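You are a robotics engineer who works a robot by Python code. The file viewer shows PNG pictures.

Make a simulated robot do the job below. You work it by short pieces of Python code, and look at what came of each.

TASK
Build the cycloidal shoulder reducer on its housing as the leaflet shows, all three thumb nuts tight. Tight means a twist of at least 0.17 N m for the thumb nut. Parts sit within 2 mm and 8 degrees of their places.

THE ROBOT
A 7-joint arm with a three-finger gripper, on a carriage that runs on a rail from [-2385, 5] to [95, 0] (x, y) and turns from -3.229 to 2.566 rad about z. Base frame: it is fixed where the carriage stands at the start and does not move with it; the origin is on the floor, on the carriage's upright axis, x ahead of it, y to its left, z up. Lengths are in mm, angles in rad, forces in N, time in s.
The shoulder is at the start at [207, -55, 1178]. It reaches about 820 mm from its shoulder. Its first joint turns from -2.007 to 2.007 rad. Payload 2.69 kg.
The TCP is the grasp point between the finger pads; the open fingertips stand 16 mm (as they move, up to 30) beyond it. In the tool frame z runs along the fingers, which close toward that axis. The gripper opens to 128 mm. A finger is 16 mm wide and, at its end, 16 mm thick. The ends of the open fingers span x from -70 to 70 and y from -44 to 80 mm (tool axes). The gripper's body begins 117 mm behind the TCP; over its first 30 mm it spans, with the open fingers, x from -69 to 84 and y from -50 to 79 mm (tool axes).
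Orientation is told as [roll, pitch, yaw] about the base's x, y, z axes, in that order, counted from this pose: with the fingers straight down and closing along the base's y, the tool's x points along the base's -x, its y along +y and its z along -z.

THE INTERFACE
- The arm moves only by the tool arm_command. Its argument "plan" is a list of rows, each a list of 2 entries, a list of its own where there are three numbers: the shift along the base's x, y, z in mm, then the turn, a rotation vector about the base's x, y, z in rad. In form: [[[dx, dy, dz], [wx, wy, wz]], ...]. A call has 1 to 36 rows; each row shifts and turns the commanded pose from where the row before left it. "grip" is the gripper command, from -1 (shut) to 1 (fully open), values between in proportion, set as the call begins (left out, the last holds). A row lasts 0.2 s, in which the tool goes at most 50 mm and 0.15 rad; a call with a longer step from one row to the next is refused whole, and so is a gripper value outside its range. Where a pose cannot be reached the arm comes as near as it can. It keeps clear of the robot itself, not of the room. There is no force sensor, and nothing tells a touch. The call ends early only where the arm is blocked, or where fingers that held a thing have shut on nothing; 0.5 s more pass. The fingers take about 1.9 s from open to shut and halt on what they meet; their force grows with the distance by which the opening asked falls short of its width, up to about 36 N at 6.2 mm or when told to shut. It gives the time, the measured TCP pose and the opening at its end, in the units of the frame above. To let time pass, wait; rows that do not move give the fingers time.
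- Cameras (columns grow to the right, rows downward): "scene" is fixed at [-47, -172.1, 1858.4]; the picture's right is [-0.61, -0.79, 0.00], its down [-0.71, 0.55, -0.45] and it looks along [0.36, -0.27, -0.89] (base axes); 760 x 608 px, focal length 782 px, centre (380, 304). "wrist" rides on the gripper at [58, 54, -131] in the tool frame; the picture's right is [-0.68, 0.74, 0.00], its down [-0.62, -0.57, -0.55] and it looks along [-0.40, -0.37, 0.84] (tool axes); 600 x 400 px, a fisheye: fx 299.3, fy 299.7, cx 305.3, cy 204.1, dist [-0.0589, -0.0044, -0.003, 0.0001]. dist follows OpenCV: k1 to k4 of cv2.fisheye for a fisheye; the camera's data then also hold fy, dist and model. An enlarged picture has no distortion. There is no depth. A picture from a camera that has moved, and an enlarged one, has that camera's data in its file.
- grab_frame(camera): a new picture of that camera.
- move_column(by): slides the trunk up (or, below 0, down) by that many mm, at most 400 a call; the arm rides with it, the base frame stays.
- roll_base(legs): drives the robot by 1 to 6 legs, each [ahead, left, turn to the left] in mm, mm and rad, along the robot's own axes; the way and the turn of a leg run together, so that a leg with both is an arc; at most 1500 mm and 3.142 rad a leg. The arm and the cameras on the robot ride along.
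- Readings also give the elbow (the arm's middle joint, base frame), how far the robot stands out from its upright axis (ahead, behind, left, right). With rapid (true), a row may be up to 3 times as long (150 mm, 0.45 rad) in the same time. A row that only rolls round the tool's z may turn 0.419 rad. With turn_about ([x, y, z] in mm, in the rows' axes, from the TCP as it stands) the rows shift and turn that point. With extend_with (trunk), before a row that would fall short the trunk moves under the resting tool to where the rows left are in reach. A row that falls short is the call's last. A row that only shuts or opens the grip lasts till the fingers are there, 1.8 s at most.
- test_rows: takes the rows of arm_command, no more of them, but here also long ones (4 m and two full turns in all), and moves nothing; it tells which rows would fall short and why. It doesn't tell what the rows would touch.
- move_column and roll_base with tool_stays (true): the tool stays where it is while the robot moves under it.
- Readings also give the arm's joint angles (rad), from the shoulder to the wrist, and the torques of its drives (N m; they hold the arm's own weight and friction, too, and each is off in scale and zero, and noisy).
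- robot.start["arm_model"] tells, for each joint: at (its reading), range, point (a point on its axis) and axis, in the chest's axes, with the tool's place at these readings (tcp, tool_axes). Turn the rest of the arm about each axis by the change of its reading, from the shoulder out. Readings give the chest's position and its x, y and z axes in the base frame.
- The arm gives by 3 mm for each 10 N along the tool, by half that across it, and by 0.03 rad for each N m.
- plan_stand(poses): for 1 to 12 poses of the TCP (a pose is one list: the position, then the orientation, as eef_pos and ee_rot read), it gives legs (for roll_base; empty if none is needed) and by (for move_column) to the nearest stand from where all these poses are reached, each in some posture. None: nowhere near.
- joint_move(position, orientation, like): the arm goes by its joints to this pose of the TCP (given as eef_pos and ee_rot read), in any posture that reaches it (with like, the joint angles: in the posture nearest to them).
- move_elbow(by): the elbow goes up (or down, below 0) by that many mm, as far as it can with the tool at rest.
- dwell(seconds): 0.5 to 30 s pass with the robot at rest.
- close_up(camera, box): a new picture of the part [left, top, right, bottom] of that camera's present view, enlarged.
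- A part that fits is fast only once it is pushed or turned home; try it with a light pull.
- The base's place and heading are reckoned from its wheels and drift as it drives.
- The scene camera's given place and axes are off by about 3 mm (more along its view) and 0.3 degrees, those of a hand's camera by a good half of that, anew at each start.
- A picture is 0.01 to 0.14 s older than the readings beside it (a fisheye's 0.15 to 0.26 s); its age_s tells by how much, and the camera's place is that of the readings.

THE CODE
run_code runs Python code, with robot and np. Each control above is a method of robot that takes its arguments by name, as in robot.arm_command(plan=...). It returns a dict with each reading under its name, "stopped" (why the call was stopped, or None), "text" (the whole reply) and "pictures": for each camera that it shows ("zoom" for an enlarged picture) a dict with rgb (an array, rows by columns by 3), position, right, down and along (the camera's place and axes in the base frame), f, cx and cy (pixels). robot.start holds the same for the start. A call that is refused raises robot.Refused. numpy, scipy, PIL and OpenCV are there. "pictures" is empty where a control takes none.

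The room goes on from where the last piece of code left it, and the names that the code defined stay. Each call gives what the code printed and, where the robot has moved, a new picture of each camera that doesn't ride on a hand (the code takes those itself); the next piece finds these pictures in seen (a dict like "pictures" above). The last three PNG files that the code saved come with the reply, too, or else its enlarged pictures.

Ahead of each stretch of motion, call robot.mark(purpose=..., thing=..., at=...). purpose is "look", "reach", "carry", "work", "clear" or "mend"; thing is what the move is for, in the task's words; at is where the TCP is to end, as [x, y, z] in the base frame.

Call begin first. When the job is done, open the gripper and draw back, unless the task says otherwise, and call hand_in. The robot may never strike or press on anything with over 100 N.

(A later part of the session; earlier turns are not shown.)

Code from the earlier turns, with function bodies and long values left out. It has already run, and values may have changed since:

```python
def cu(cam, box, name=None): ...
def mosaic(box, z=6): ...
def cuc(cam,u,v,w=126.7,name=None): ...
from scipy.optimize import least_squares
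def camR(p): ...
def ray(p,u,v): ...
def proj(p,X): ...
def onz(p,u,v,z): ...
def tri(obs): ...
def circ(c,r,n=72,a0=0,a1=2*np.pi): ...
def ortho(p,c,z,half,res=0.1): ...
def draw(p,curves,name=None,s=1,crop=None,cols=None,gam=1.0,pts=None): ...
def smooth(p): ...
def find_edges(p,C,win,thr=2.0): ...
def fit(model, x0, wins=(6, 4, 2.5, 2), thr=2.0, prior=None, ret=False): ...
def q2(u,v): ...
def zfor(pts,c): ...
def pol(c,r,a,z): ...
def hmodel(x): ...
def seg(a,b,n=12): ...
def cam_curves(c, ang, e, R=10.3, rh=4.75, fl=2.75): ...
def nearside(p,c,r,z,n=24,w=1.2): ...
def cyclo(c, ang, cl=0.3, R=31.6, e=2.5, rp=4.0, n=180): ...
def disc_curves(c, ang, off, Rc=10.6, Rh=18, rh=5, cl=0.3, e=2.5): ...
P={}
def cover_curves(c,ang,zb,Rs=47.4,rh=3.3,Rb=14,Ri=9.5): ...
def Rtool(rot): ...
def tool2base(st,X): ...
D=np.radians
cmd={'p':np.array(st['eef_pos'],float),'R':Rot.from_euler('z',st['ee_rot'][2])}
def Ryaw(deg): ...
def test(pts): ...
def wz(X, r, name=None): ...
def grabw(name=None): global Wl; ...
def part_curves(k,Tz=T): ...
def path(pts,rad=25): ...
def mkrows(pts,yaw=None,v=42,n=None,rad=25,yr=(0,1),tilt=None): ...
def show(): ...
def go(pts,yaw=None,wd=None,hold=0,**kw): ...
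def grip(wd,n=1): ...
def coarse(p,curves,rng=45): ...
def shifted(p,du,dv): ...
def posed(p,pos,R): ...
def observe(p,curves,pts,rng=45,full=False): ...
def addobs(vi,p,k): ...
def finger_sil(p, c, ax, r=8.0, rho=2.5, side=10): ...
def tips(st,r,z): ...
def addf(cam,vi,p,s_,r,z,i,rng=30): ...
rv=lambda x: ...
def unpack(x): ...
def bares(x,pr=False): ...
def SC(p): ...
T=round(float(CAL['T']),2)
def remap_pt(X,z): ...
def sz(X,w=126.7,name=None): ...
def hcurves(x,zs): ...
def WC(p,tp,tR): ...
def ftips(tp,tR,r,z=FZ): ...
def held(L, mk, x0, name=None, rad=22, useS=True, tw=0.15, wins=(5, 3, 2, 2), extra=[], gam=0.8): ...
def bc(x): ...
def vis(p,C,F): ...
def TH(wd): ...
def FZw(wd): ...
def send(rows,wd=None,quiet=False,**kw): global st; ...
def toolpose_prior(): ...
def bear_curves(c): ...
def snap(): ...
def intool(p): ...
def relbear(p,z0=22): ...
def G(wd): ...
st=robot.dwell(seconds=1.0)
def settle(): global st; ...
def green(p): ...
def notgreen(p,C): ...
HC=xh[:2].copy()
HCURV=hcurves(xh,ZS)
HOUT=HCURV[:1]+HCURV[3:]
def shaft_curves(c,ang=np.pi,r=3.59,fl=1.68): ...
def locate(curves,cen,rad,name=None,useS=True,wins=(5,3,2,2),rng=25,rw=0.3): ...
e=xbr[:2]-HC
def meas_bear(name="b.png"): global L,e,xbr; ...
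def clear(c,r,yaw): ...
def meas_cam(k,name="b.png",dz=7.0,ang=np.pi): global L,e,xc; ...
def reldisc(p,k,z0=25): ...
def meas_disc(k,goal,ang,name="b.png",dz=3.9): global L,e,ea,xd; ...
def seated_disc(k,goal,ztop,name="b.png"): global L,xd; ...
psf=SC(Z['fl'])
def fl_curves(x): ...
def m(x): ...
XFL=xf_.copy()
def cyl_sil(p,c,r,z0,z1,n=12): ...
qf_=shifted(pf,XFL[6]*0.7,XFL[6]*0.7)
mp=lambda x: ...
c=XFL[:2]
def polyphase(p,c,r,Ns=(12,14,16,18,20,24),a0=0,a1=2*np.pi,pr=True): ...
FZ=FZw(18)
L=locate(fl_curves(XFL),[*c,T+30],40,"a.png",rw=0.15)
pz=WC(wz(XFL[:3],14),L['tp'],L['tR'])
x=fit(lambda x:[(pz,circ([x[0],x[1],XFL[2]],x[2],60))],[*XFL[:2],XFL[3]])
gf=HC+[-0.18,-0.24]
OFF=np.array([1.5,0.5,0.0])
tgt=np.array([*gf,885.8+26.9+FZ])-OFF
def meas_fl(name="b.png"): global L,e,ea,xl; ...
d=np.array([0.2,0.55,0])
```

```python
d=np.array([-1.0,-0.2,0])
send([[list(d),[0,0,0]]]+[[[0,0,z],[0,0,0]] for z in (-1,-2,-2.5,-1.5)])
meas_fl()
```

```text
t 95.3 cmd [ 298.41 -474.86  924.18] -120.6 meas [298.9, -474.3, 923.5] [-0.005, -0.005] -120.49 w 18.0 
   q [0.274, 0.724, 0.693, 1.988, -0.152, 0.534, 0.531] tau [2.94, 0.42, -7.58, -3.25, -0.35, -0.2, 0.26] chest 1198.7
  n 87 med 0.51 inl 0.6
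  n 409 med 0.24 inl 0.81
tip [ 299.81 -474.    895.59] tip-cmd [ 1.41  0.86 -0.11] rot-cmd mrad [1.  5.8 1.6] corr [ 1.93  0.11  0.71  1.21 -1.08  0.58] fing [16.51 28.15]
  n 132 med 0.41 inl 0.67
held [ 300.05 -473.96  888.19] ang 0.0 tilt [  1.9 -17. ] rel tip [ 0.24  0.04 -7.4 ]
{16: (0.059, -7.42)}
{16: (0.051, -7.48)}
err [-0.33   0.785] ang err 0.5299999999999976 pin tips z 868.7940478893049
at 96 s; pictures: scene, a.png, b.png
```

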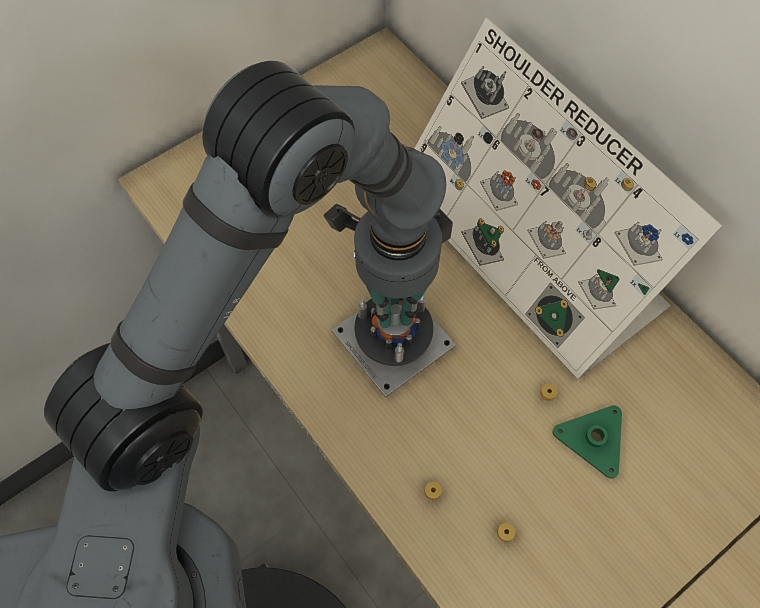

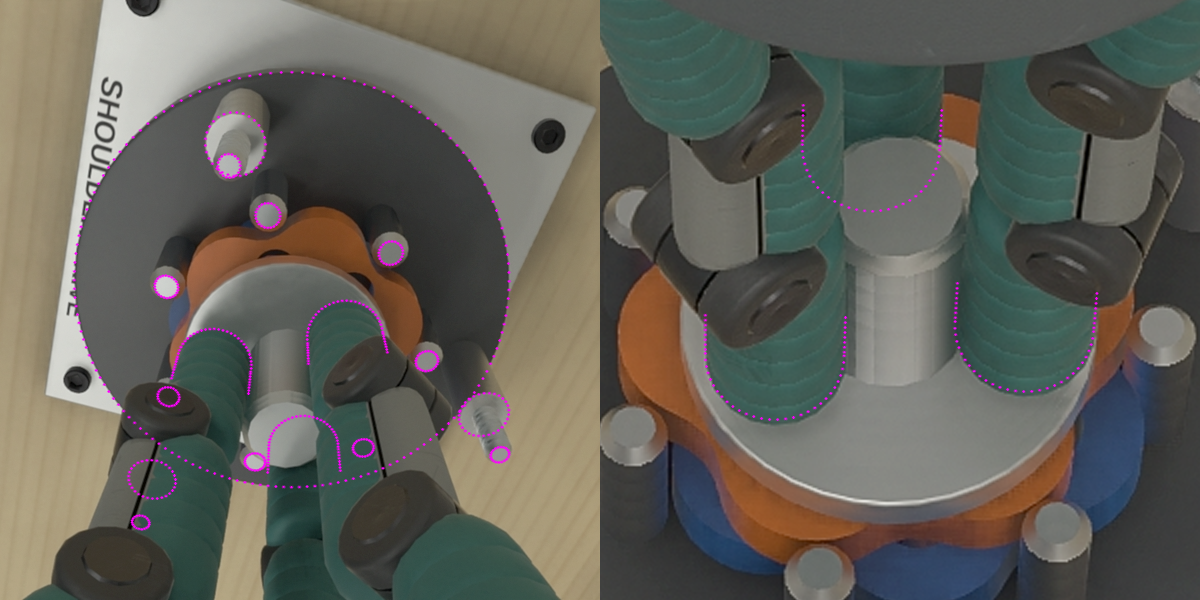

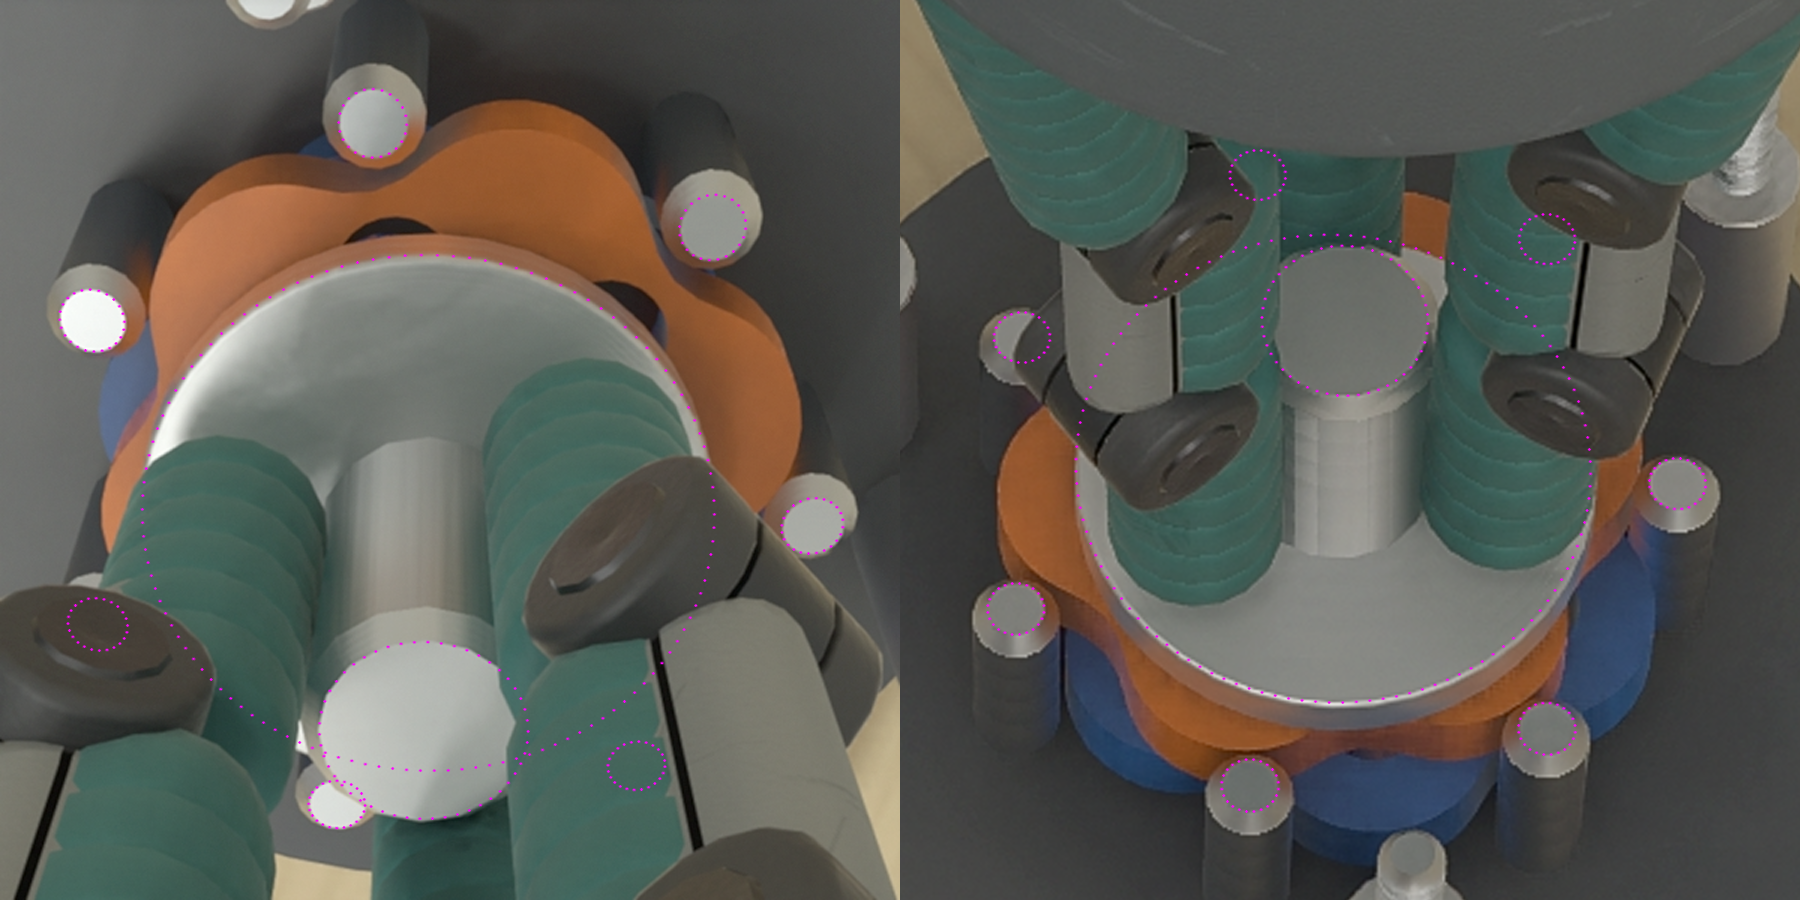

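```python
go([cmd['p']+[0.95,-0.4,-1.2]],n=2)
meas_fl();print(xl[:2]-HC,L['tip'][:2]-HC)
```

```text
t 96.3 cmd [ 299.36 -475.26  922.98] -120.6 meas [300.4, -474.2, 922.4] [-0.007, -0.006] -120.55 w 18.0 
   q [0.274, 0.721, 0.698, 1.981, -0.154, 0.538, 0.534] tau [1.63, -0.28, -7.52, -3.66, -0.37, -0.31, 0.42] chest 1198.7
  n 84 med 0.56 inl 0.63
  n 419 med 0.26 inl 0.83
tip [ 299.99 -475.26  894.83] tip-cmd [0.63 0.   0.33] rot-cmd mrad [0.7 7.3 0.9] corr [-0.2  -0.33  0.64  1.62 -1.1   0.98] fing [16.54 28.26]
  n 131 med 0.39 inl 0.64
held [ 300.16 -475.1   887.45] ang -0.0 tilt [  3.7 -12.9] rel tip [ 0.17  0.16 -7.38]
{16: (0.056, -7.56)}
{16: (0.043, -8.07)}
err [-0.295 -0.318] ang err 0.39000000000000057 pin tips z 868.0533847774977
[-0.726 -0.629] [-0.9   -0.788]
at 97 s; pictures: scene, a.png, b.png
```

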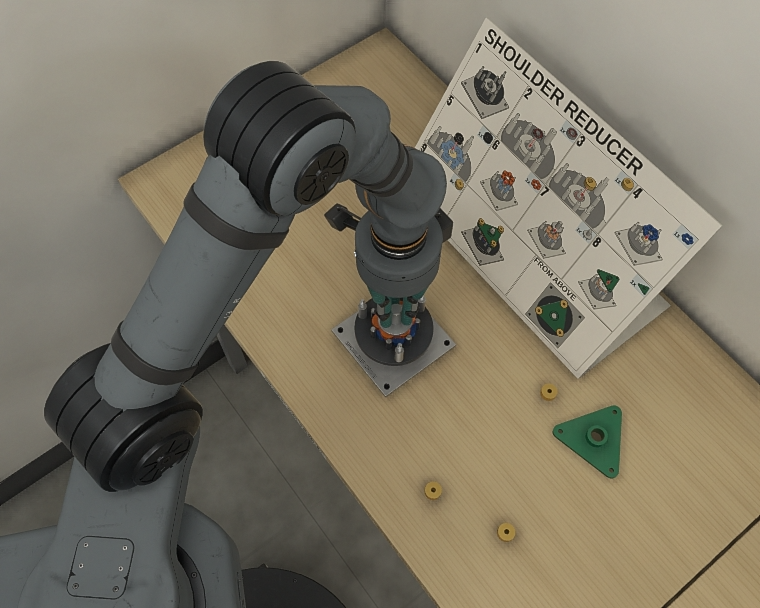

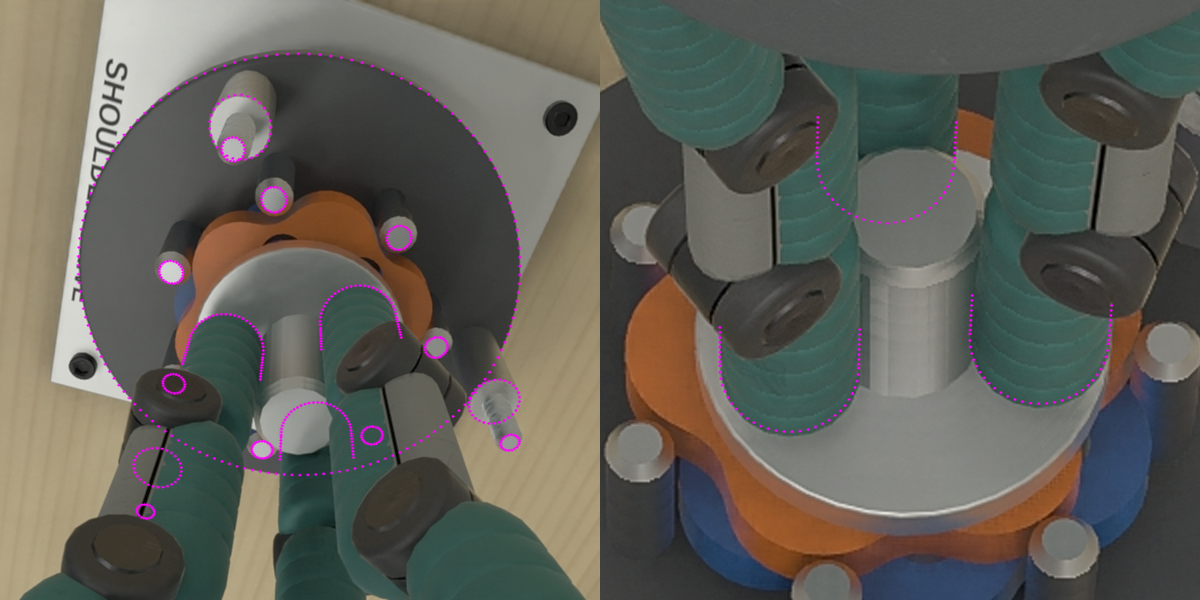

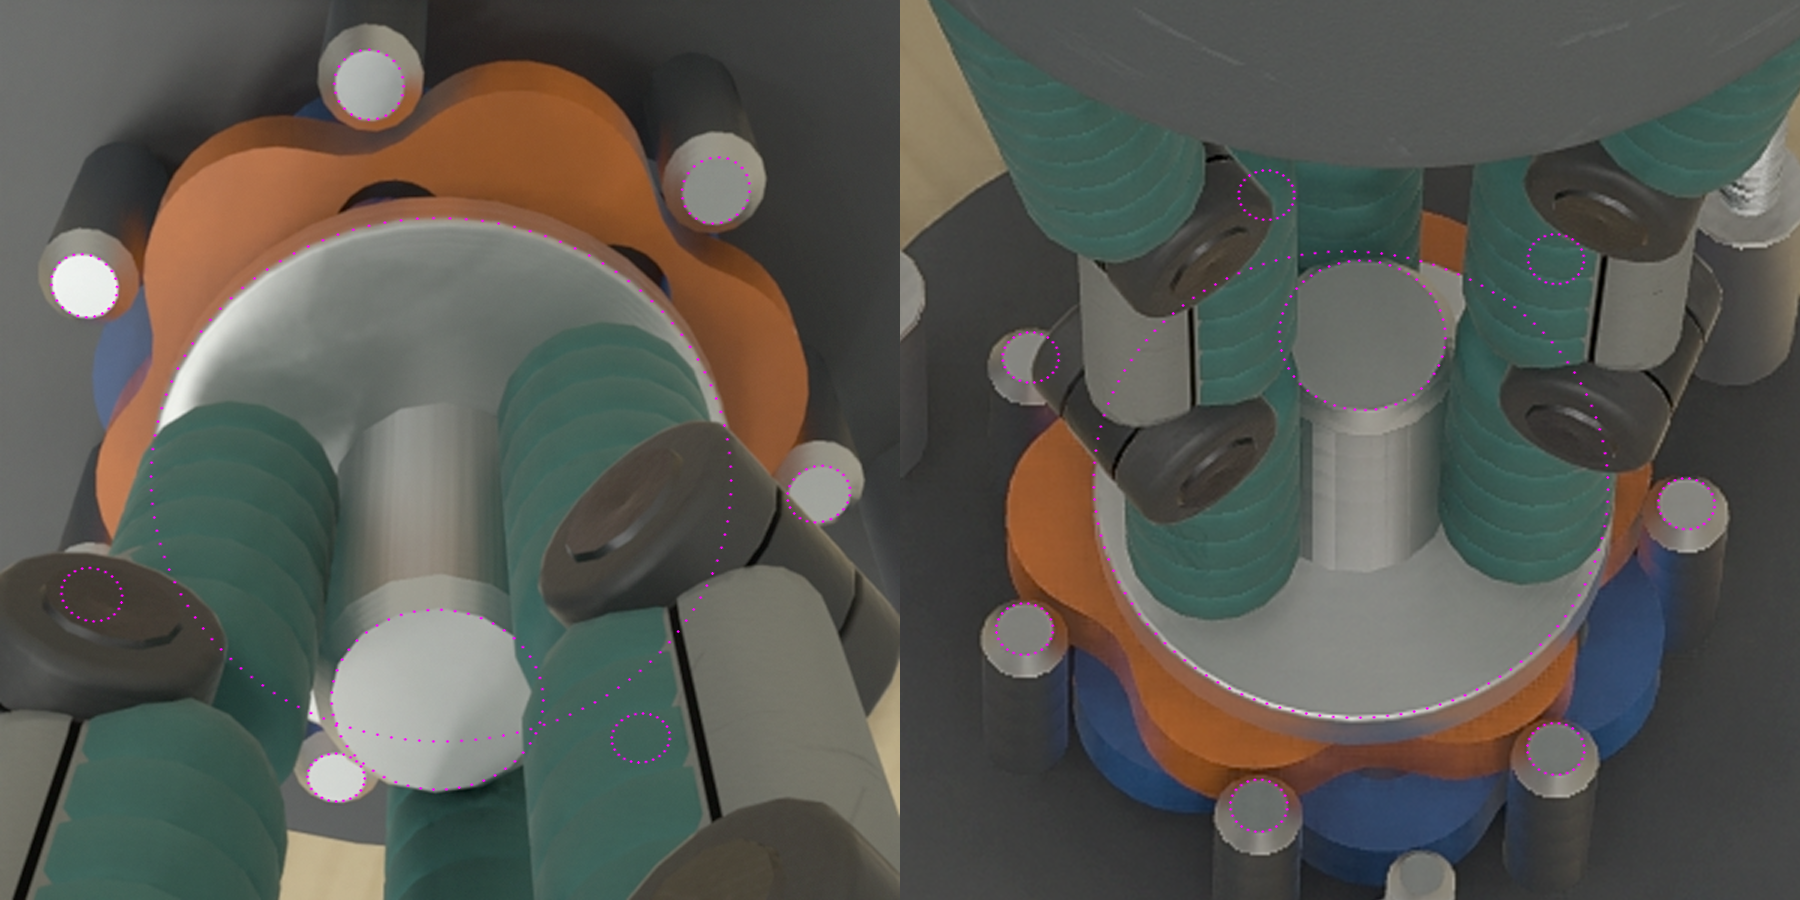

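```python
go([cmd['p']+[0.85,0.55,-0.4]],n=1)
robot.mark(purpose="clear",thing="output flange",at=[float(HC[0]),float(HC[1]),960.0])
grip(40,2);FZ=FZw(40)
settle();L=locate(HOUT,[*HC,878],62,"a.png",rw=0.8)
xl=held(L,lambda c,a:[circ(c,23.66,120),circ(c+[0,0,31.23],7.43,50)],[*HC,887,0],"b.png",rad=36,extra=HCURV[3:10],wins=(5,3,2,2),tw=0.1);print(xl[:2]-HC)
test([([*HC,960],-120),([*P['cover'][:2],950],-108),([*P['cover'][:2],855],-108)])
```

```text
t 97.2 cmd [ 300.21 -474.71  922.58] -120.6 meas [300.0, -475.7, 923.1] [-0.006, -0.006] -120.55 w 18.0 
   q [0.272, 0.721, 0.698, 1.979, -0.157, 0.536, 0.541] tau [0.08, -1.05, -6.87, -2.94, 0.07, 0.11, 0.36] chest 1199.2
t 98.2 cmd [ 300.21 -474.71  922.58] -120.6 meas [301.6, -474.8, 922.5] [-0.006, -0.006] -120.55 w 40.0 
   q [0.269, 0.723, 0.7, 1.983, -0.157, 0.531, 0.543] tau [1.54, -0.63, -7.66, -3.37, -0.02, -0.01, 0.3] chest 1199.1
  n 116 med 0.46 inl 0.64
  n 397 med 0.45 inl 0.7
tip [ 301.21 -474.51  892.2 ] tip-cmd [ 1.    0.2  -0.71] rot-cmd mrad [-4.7  8.5  1.8] corr [-0.06 -0.4  -0.02 -4.08  0.    1.62] fing [27.98 29.56]
  n 182 med 0.47 inl 0.66
held [ 300.74 -475.01  887.21] ang -0.0 tilt [-2.   4.5] rel tip [-0.47 -0.5  -4.98]
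[-0.148 -0.539]
every row is in reach
at 99 s; pictures: scene, a.png, b.png
```

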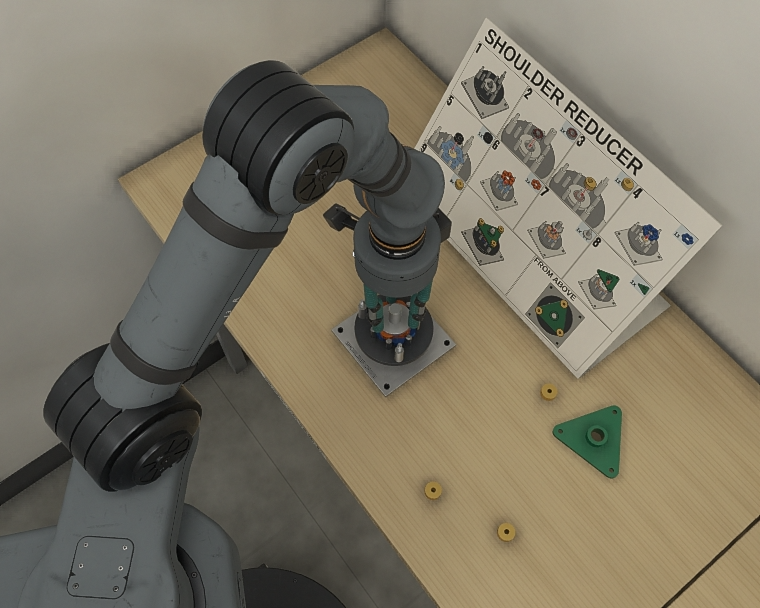

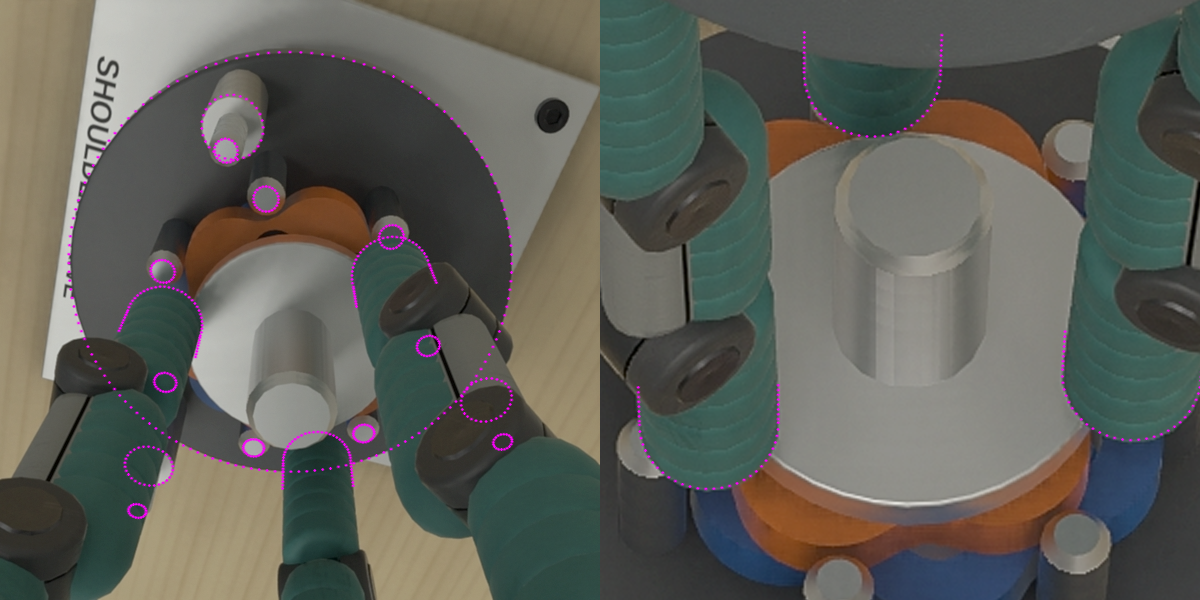

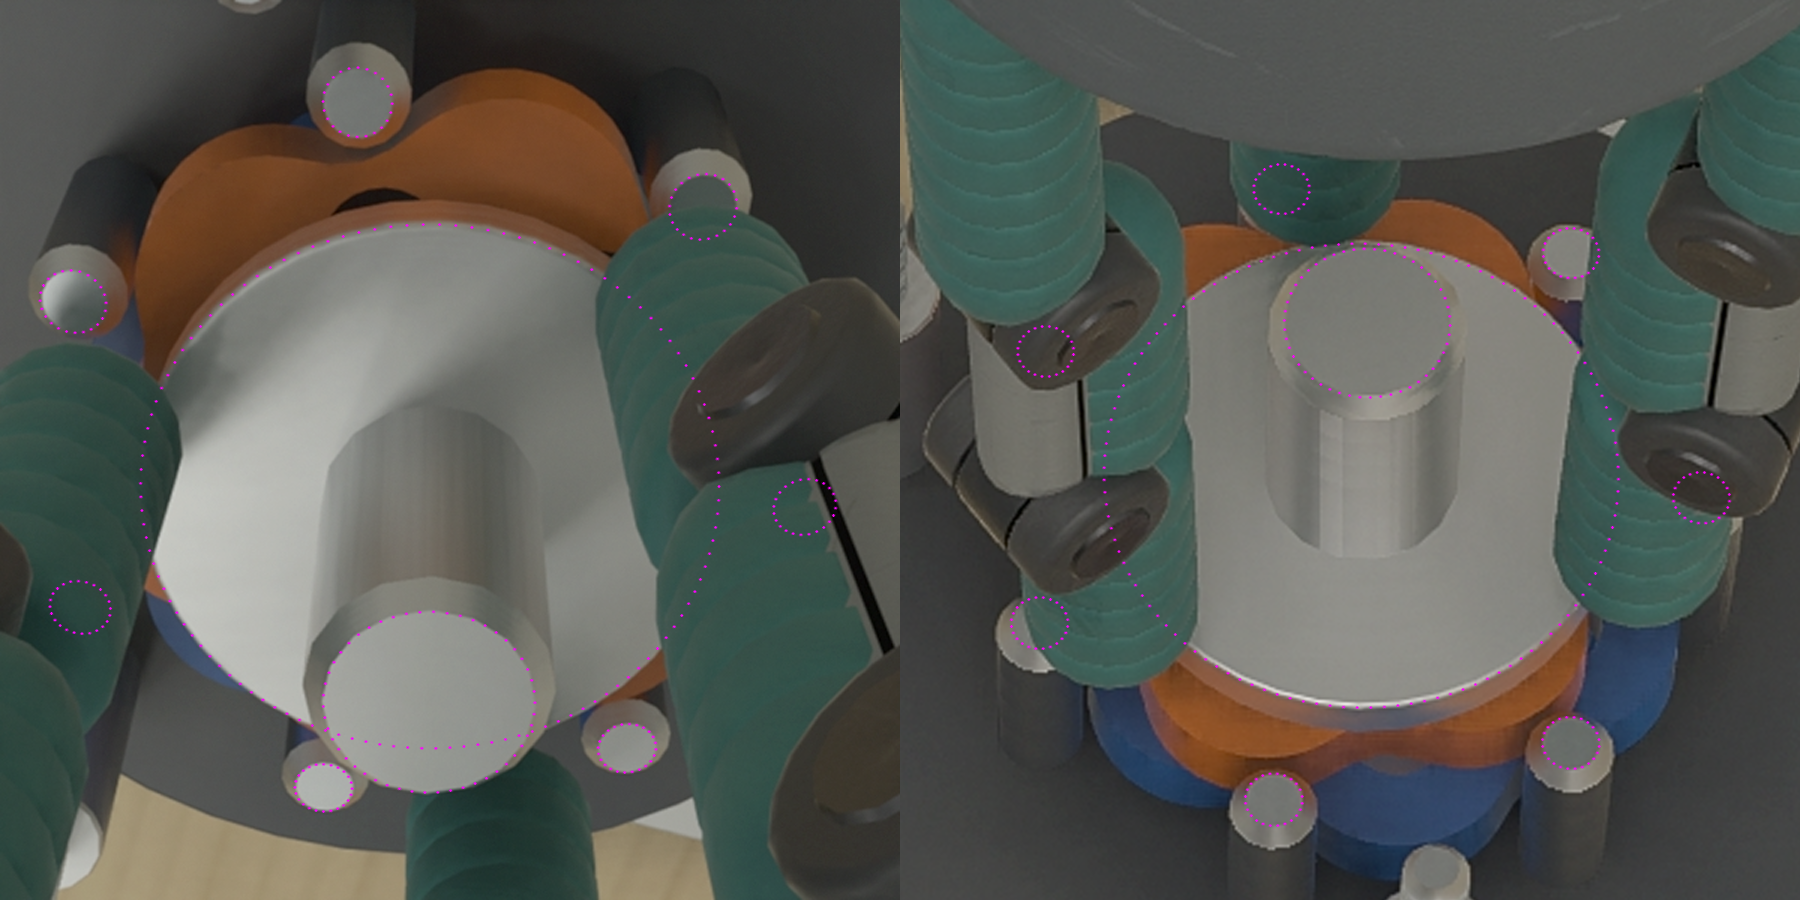

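```python
XF2=xl.copy()
c=P['cover'][:2];FZ=FZw(40)
robot.mark(purpose="reach",thing="green cover",at=[float(c[0]),float(c[1]),856.0])
o=np.array([2.2,-0.8])
go([[*cmd['p'][:2],962],[200,-520,962],[*(c-o),925],[*(c-o),868]],yaw=-108.2,rad=30,v=40);settle()
cc=cover_curves([*c,T+5],*P['cover'][2:])
L=locate(cc,[*c,T+8],62,"a.png",rw=0.15)
print(L['tip'][:2]-c)
```

```text
t 101.7 cmd [  12.28 -600.38  868.  ] -108.2 meas [11.6, -601.0, 865.9] [-0.003, 0.001] -108.52 w 40.0 
   q [0.932, 0.545, 1.091, 1.34, -0.222, 0.826, -0.25] tau [0.9, -0.57, -10.37, -4.37, 0.11, -0.09, 0.26] chest 1199.1
  n 132 med 0.45 inl 0.67
  n 258 med 0.4 inl 0.75
tip [  13.16 -601.91  835.89] tip-cmd [ 0.88 -1.54 -2.44] rot-cmd mrad [-0.3  3.4 -5.2] corr [ 1.69 -0.71 -0.61 -0.    0.    0.01] fing [28.02 29.74]
[-1.32 -0.74]
at 102 s; pictures: scene, a.png
```

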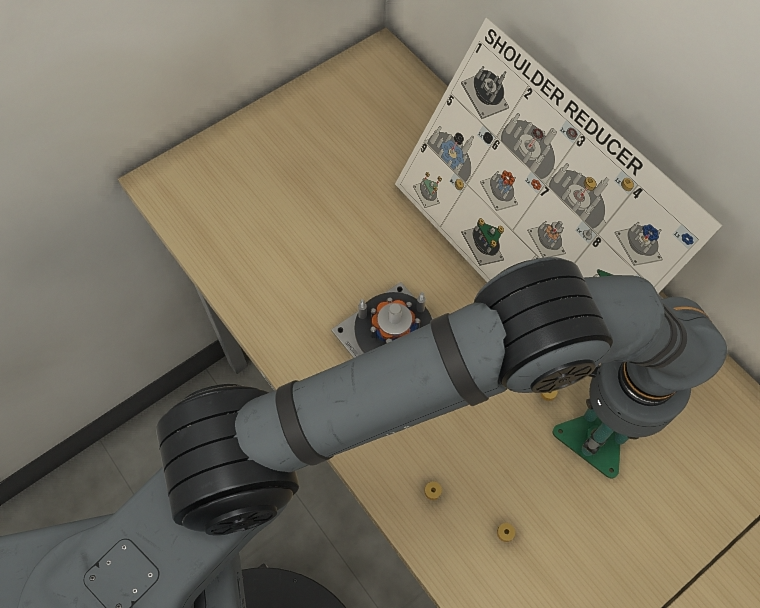

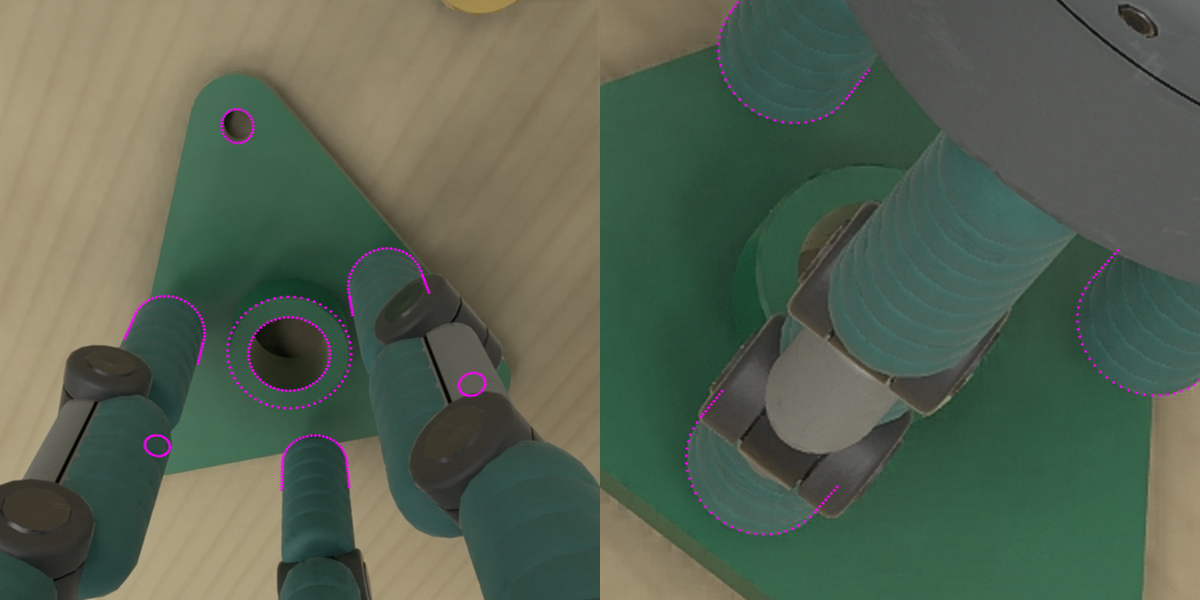

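```python
go([cmd['p']+[1.2,0.7,-9.6]],v=5)
grip(25,2);FZ=FZw(28)
assert 26.5<st['grip_width']<30
robot.mark(purpose="carry",thing="green cover",at=[float(HC[0]),float(HC[1]),925.0])
OFF=np.array([1.2,0.3,0.0]);gc=HC+[-0.07,-0.27]
tgt=np.array([*gc,921.5+7.4+FZ])-OFF
go([[*cmd['p'][:2],900],[150,-540,968],[*tgt[:2],968],tgt],yaw=-120.1,rad=28,v=32,tilt=[-0.001,-0.003])
RS,RH,RB,RI=P['cover'][4:8];HB=P['cover'][3]-T-5
def cov(c,a):
    out=cover_curves(c,a,c[2]+HB,RS,RH,RB,RI)
    return out[:3]+out[4:]
def meas_cov(name="b.png",cv=None):
    global L,xv,e,ea
    settle();L=locate(cv or HOUT,[*HC,885],62,"a.png",rw=0.5)
    xv=held(L,cov,[*(L['tip']+[0,0,-2.4]),D(30)],name,rad=58,extra=HCURV[11::2],wins=(7,5,3,2,2),tw=0.15)
    e=xv[:2]-HC;ea=np.degrees(xv[3])-30;print('err',e,'ang err',ea,'bottom z',xv[2]-5)
meas_cov()
```

```text
t 103.2 cmd [  13.48 -599.68  858.4 ] -108.2 meas [13.9, -599.3, 858.5] [-0.003, -0.001] -108.52 w 40.0 
   q [0.923, 0.552, 1.103, 1.349, -0.213, 0.798, -0.241] tau [0.81, -0.46, -9.74, -4.19, 0.09, -0.15, 0.38] chest 1199.1
t 104.1 cmd [  13.48 -599.68  858.4 ] -108.2 meas [15.4, -599.7, 858.0] [-0.004, 0.0] -107.95 w 28.1 
   q [0.925, 0.55, 1.107, 1.349, -0.211, 0.796, -0.25] tau [1.41, -0.81, -9.62, -4.8, 0.01, 0.01, 0.34] chest 1199.1
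t 107.3 cmd [ 299.62 -475.04  958.14] -120.1 meas [300.8, -474.0, 959.6] [-0.004, 0.004] -120.03 w 28.1 
   q [0.284, 0.707, 0.6, 1.969, -0.175, 0.67, 0.478] tau [1.46, -0.77, -7.64, -3.86, 0.11, -0.1, 0.28] chest 1199.1
  n 97 med 0.43 inl 0.68
  n 276 med 0.39 inl 0.71
tip [ 301.9  -474.81  929.39] tip-cmd [2.29 0.23 0.49] rot-cmd mrad [ 2.6 -1.9  2.8] corr [ 0.51 -0.76 -0.36 -1.5  -4.13  0.03] fing [21.65 29.43]
  n 233 med 0.23 inl 0.9
held [ 301.87 -474.7   925.84] ang 28.18 tilt [7.  0.2] rel tip [-0.03  0.1  -3.55]
err [ 0.988 -0.234] ang err -1.819707674097696 bottom z 920.8414114355508
at 108 s; pictures: scene, a.png, b.png
```

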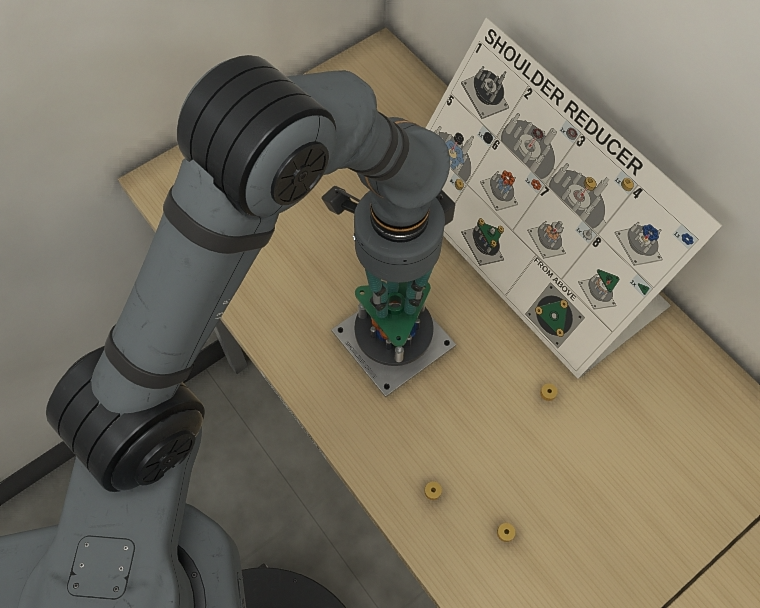

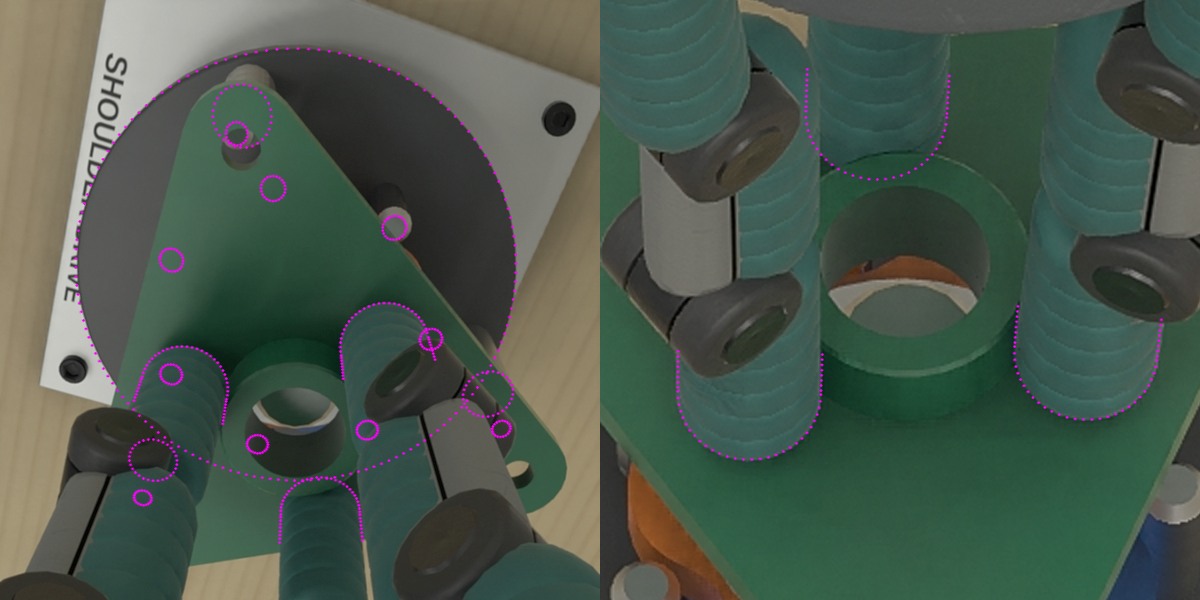

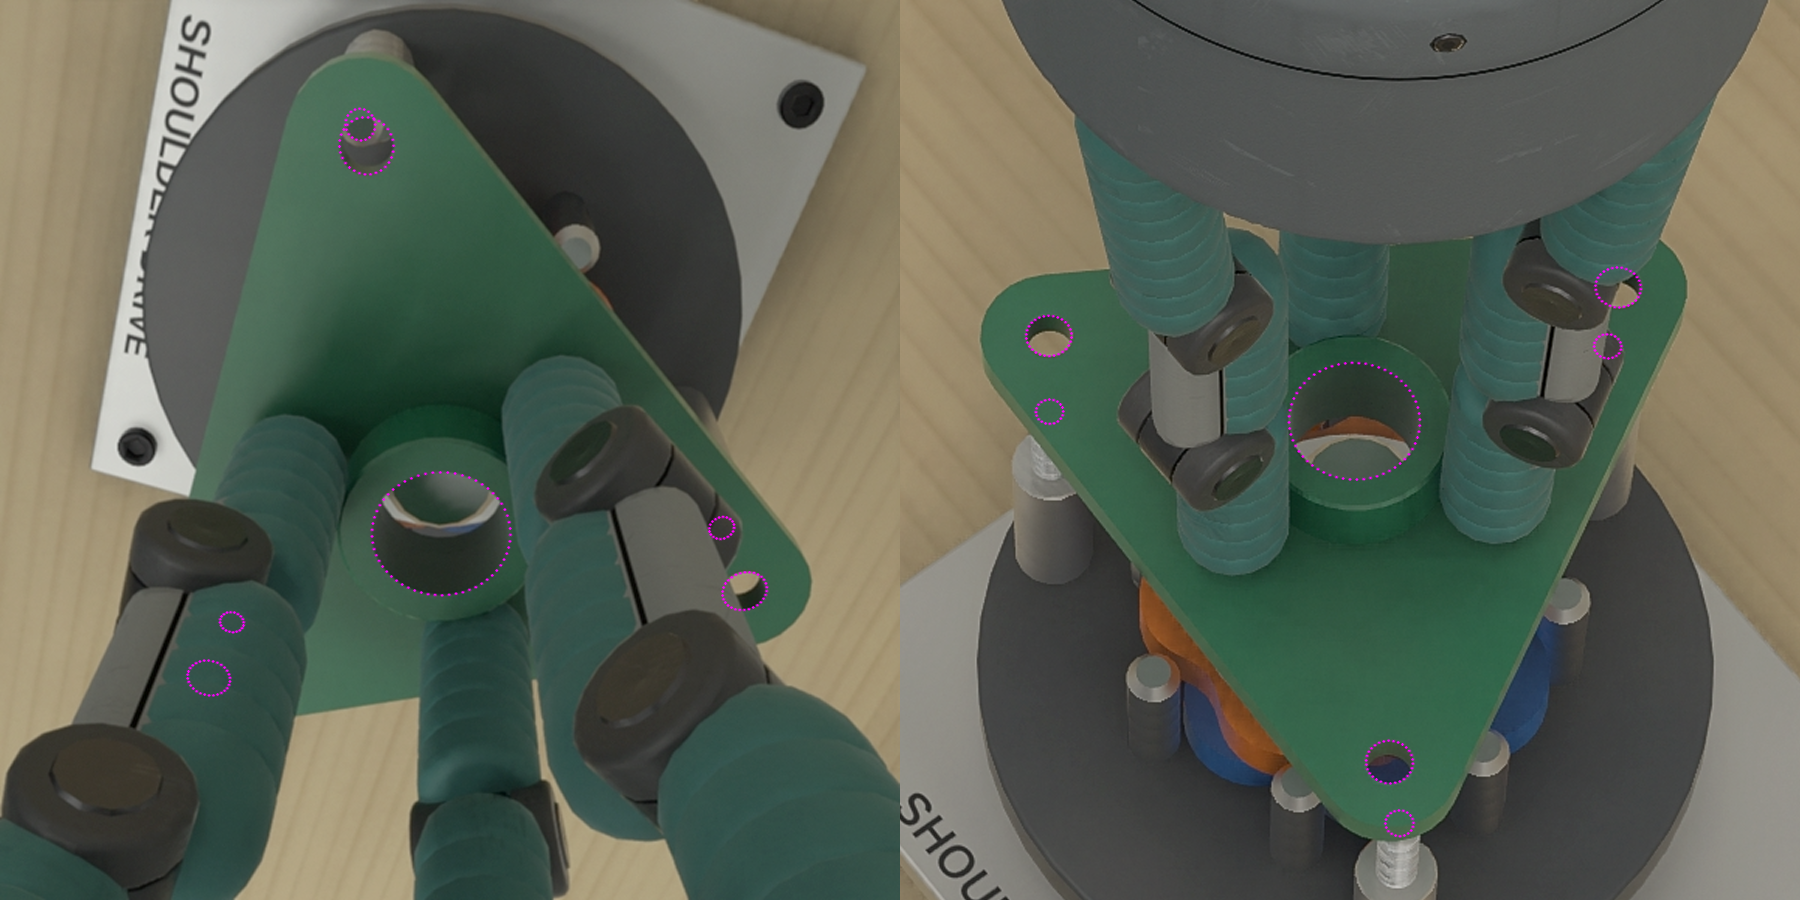

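```python
d=np.array([-0.85,-0.15,0])
send([[list(d+[0,0,-0.5]),[-0.005,0,float(D(-ea))]]]+[[[0,0,z],[0,0,0]] for z in (-1.5,-2.5,-3,-3,-2)])
meas_cov()
```

```text
t 109.4 cmd [ 298.77 -475.19  945.64] -118.28 meas [299.6, -474.2, 945.3] [-0.004, -0.006] -118.49 w 28.1 
   q [0.276, 0.717, 0.632, 1.984, -0.171, 0.607, 0.478] tau [0.39, -1.19, -7.35, -4.17, -0.09, 0.08, 0.37] chest 1199.1
  n 103 med 0.46 inl 0.68
  n 281 med 0.4 inl 0.73
tip [ 300.31 -474.55  916.28] tip-cmd [ 1.54  0.63 -0.12] rot-cmd mrad [-1.5  1.  -2.2] corr [ 0.69 -0.69 -0.15  1.3  -6.65  0.1 ] fing [21.6  29.37]
  n 228 med 0.24 inl 0.86
held [ 300.24 -474.5   912.71] ang 29.5 tilt [1.8 6.6] rel tip [-0.06  0.05 -3.57]
err [-0.642 -0.033] ang err -0.4960116837901545 bottom z 907.7107287190421
at 110 s; pictures: scene, a.png, b.png
```

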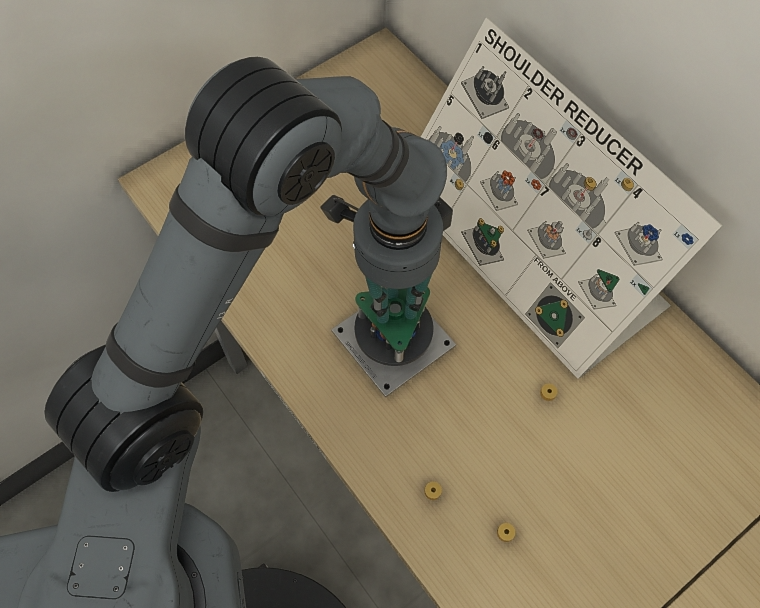

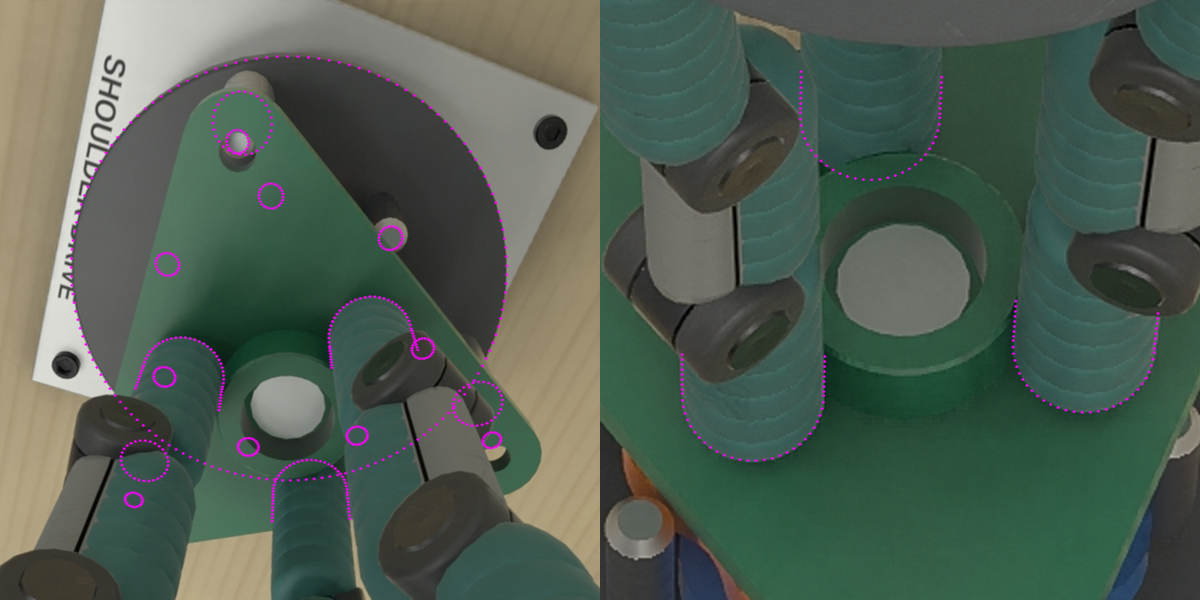

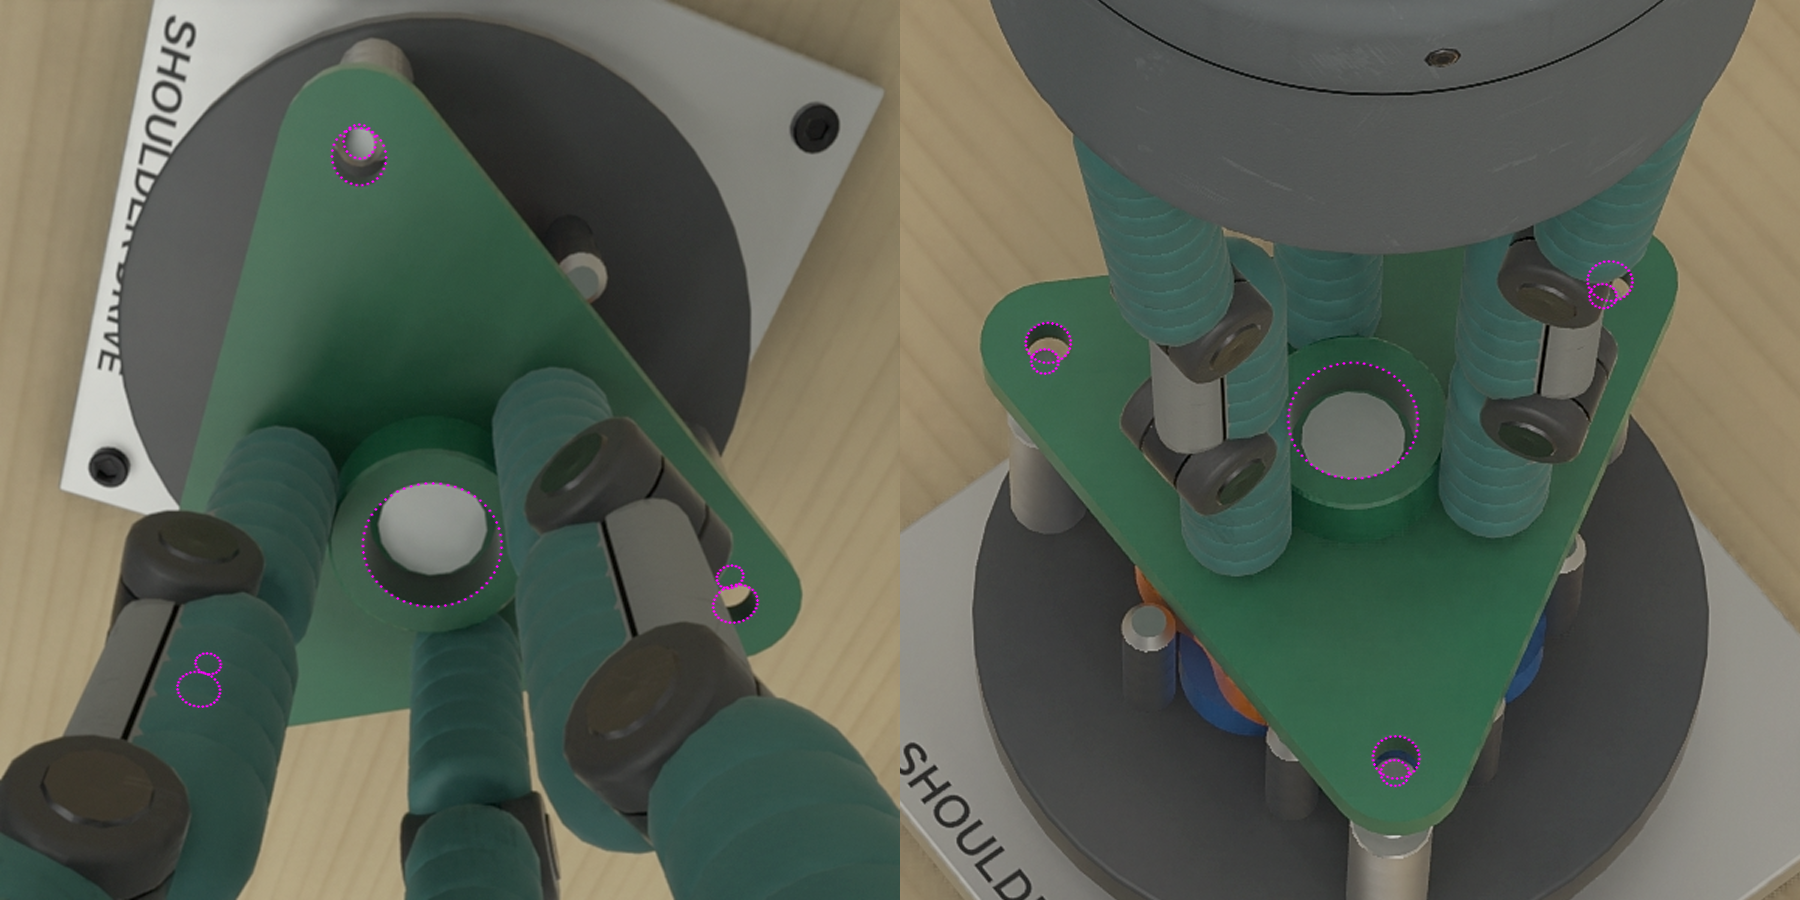

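```python
send([[[0.5,0.03,0],[0,-0.003,float(D(0.45))]]]+[[[0,0,z],[0,0,0]] for z in (-1,-1.5,-2,-2)])
meas_cov()
```

```text
t 111.1 cmd [ 299.27 -475.16  939.14] -117.83 meas [301.5, -474.5, 938.1] [-0.005, -0.004] -117.86 w 28.1 
   q [0.274, 0.719, 0.653, 1.984, -0.166, 0.583, 0.478] tau [1.53, -0.8, -7.29, -3.67, 0.09, -0.18, 0.26] chest 1199.1
  n 104 med 0.44 inl 0.69
  n 272 med 0.45 inl 0.7
tip [ 300.76 -474.62  908.63] tip-cmd [ 1.5   0.54 -1.27] rot-cmd mrad [-2.   2.  -2.2] corr [ 0.23 -0.2   0.37 -0.03 -6.5   0.16] fing [21.57 29.45]
  n 209 med 0.27 inl 0.76
held [ 300.68 -474.53  905.2 ] ang 29.98 tilt [4.  1.7] rel tip [-0.08  0.09 -3.43]
err [-0.203 -0.06 ] ang err -0.015621236528630789 bottom z 900.1993328778875
at 112 s; pictures: scene, a.png, b.png
```

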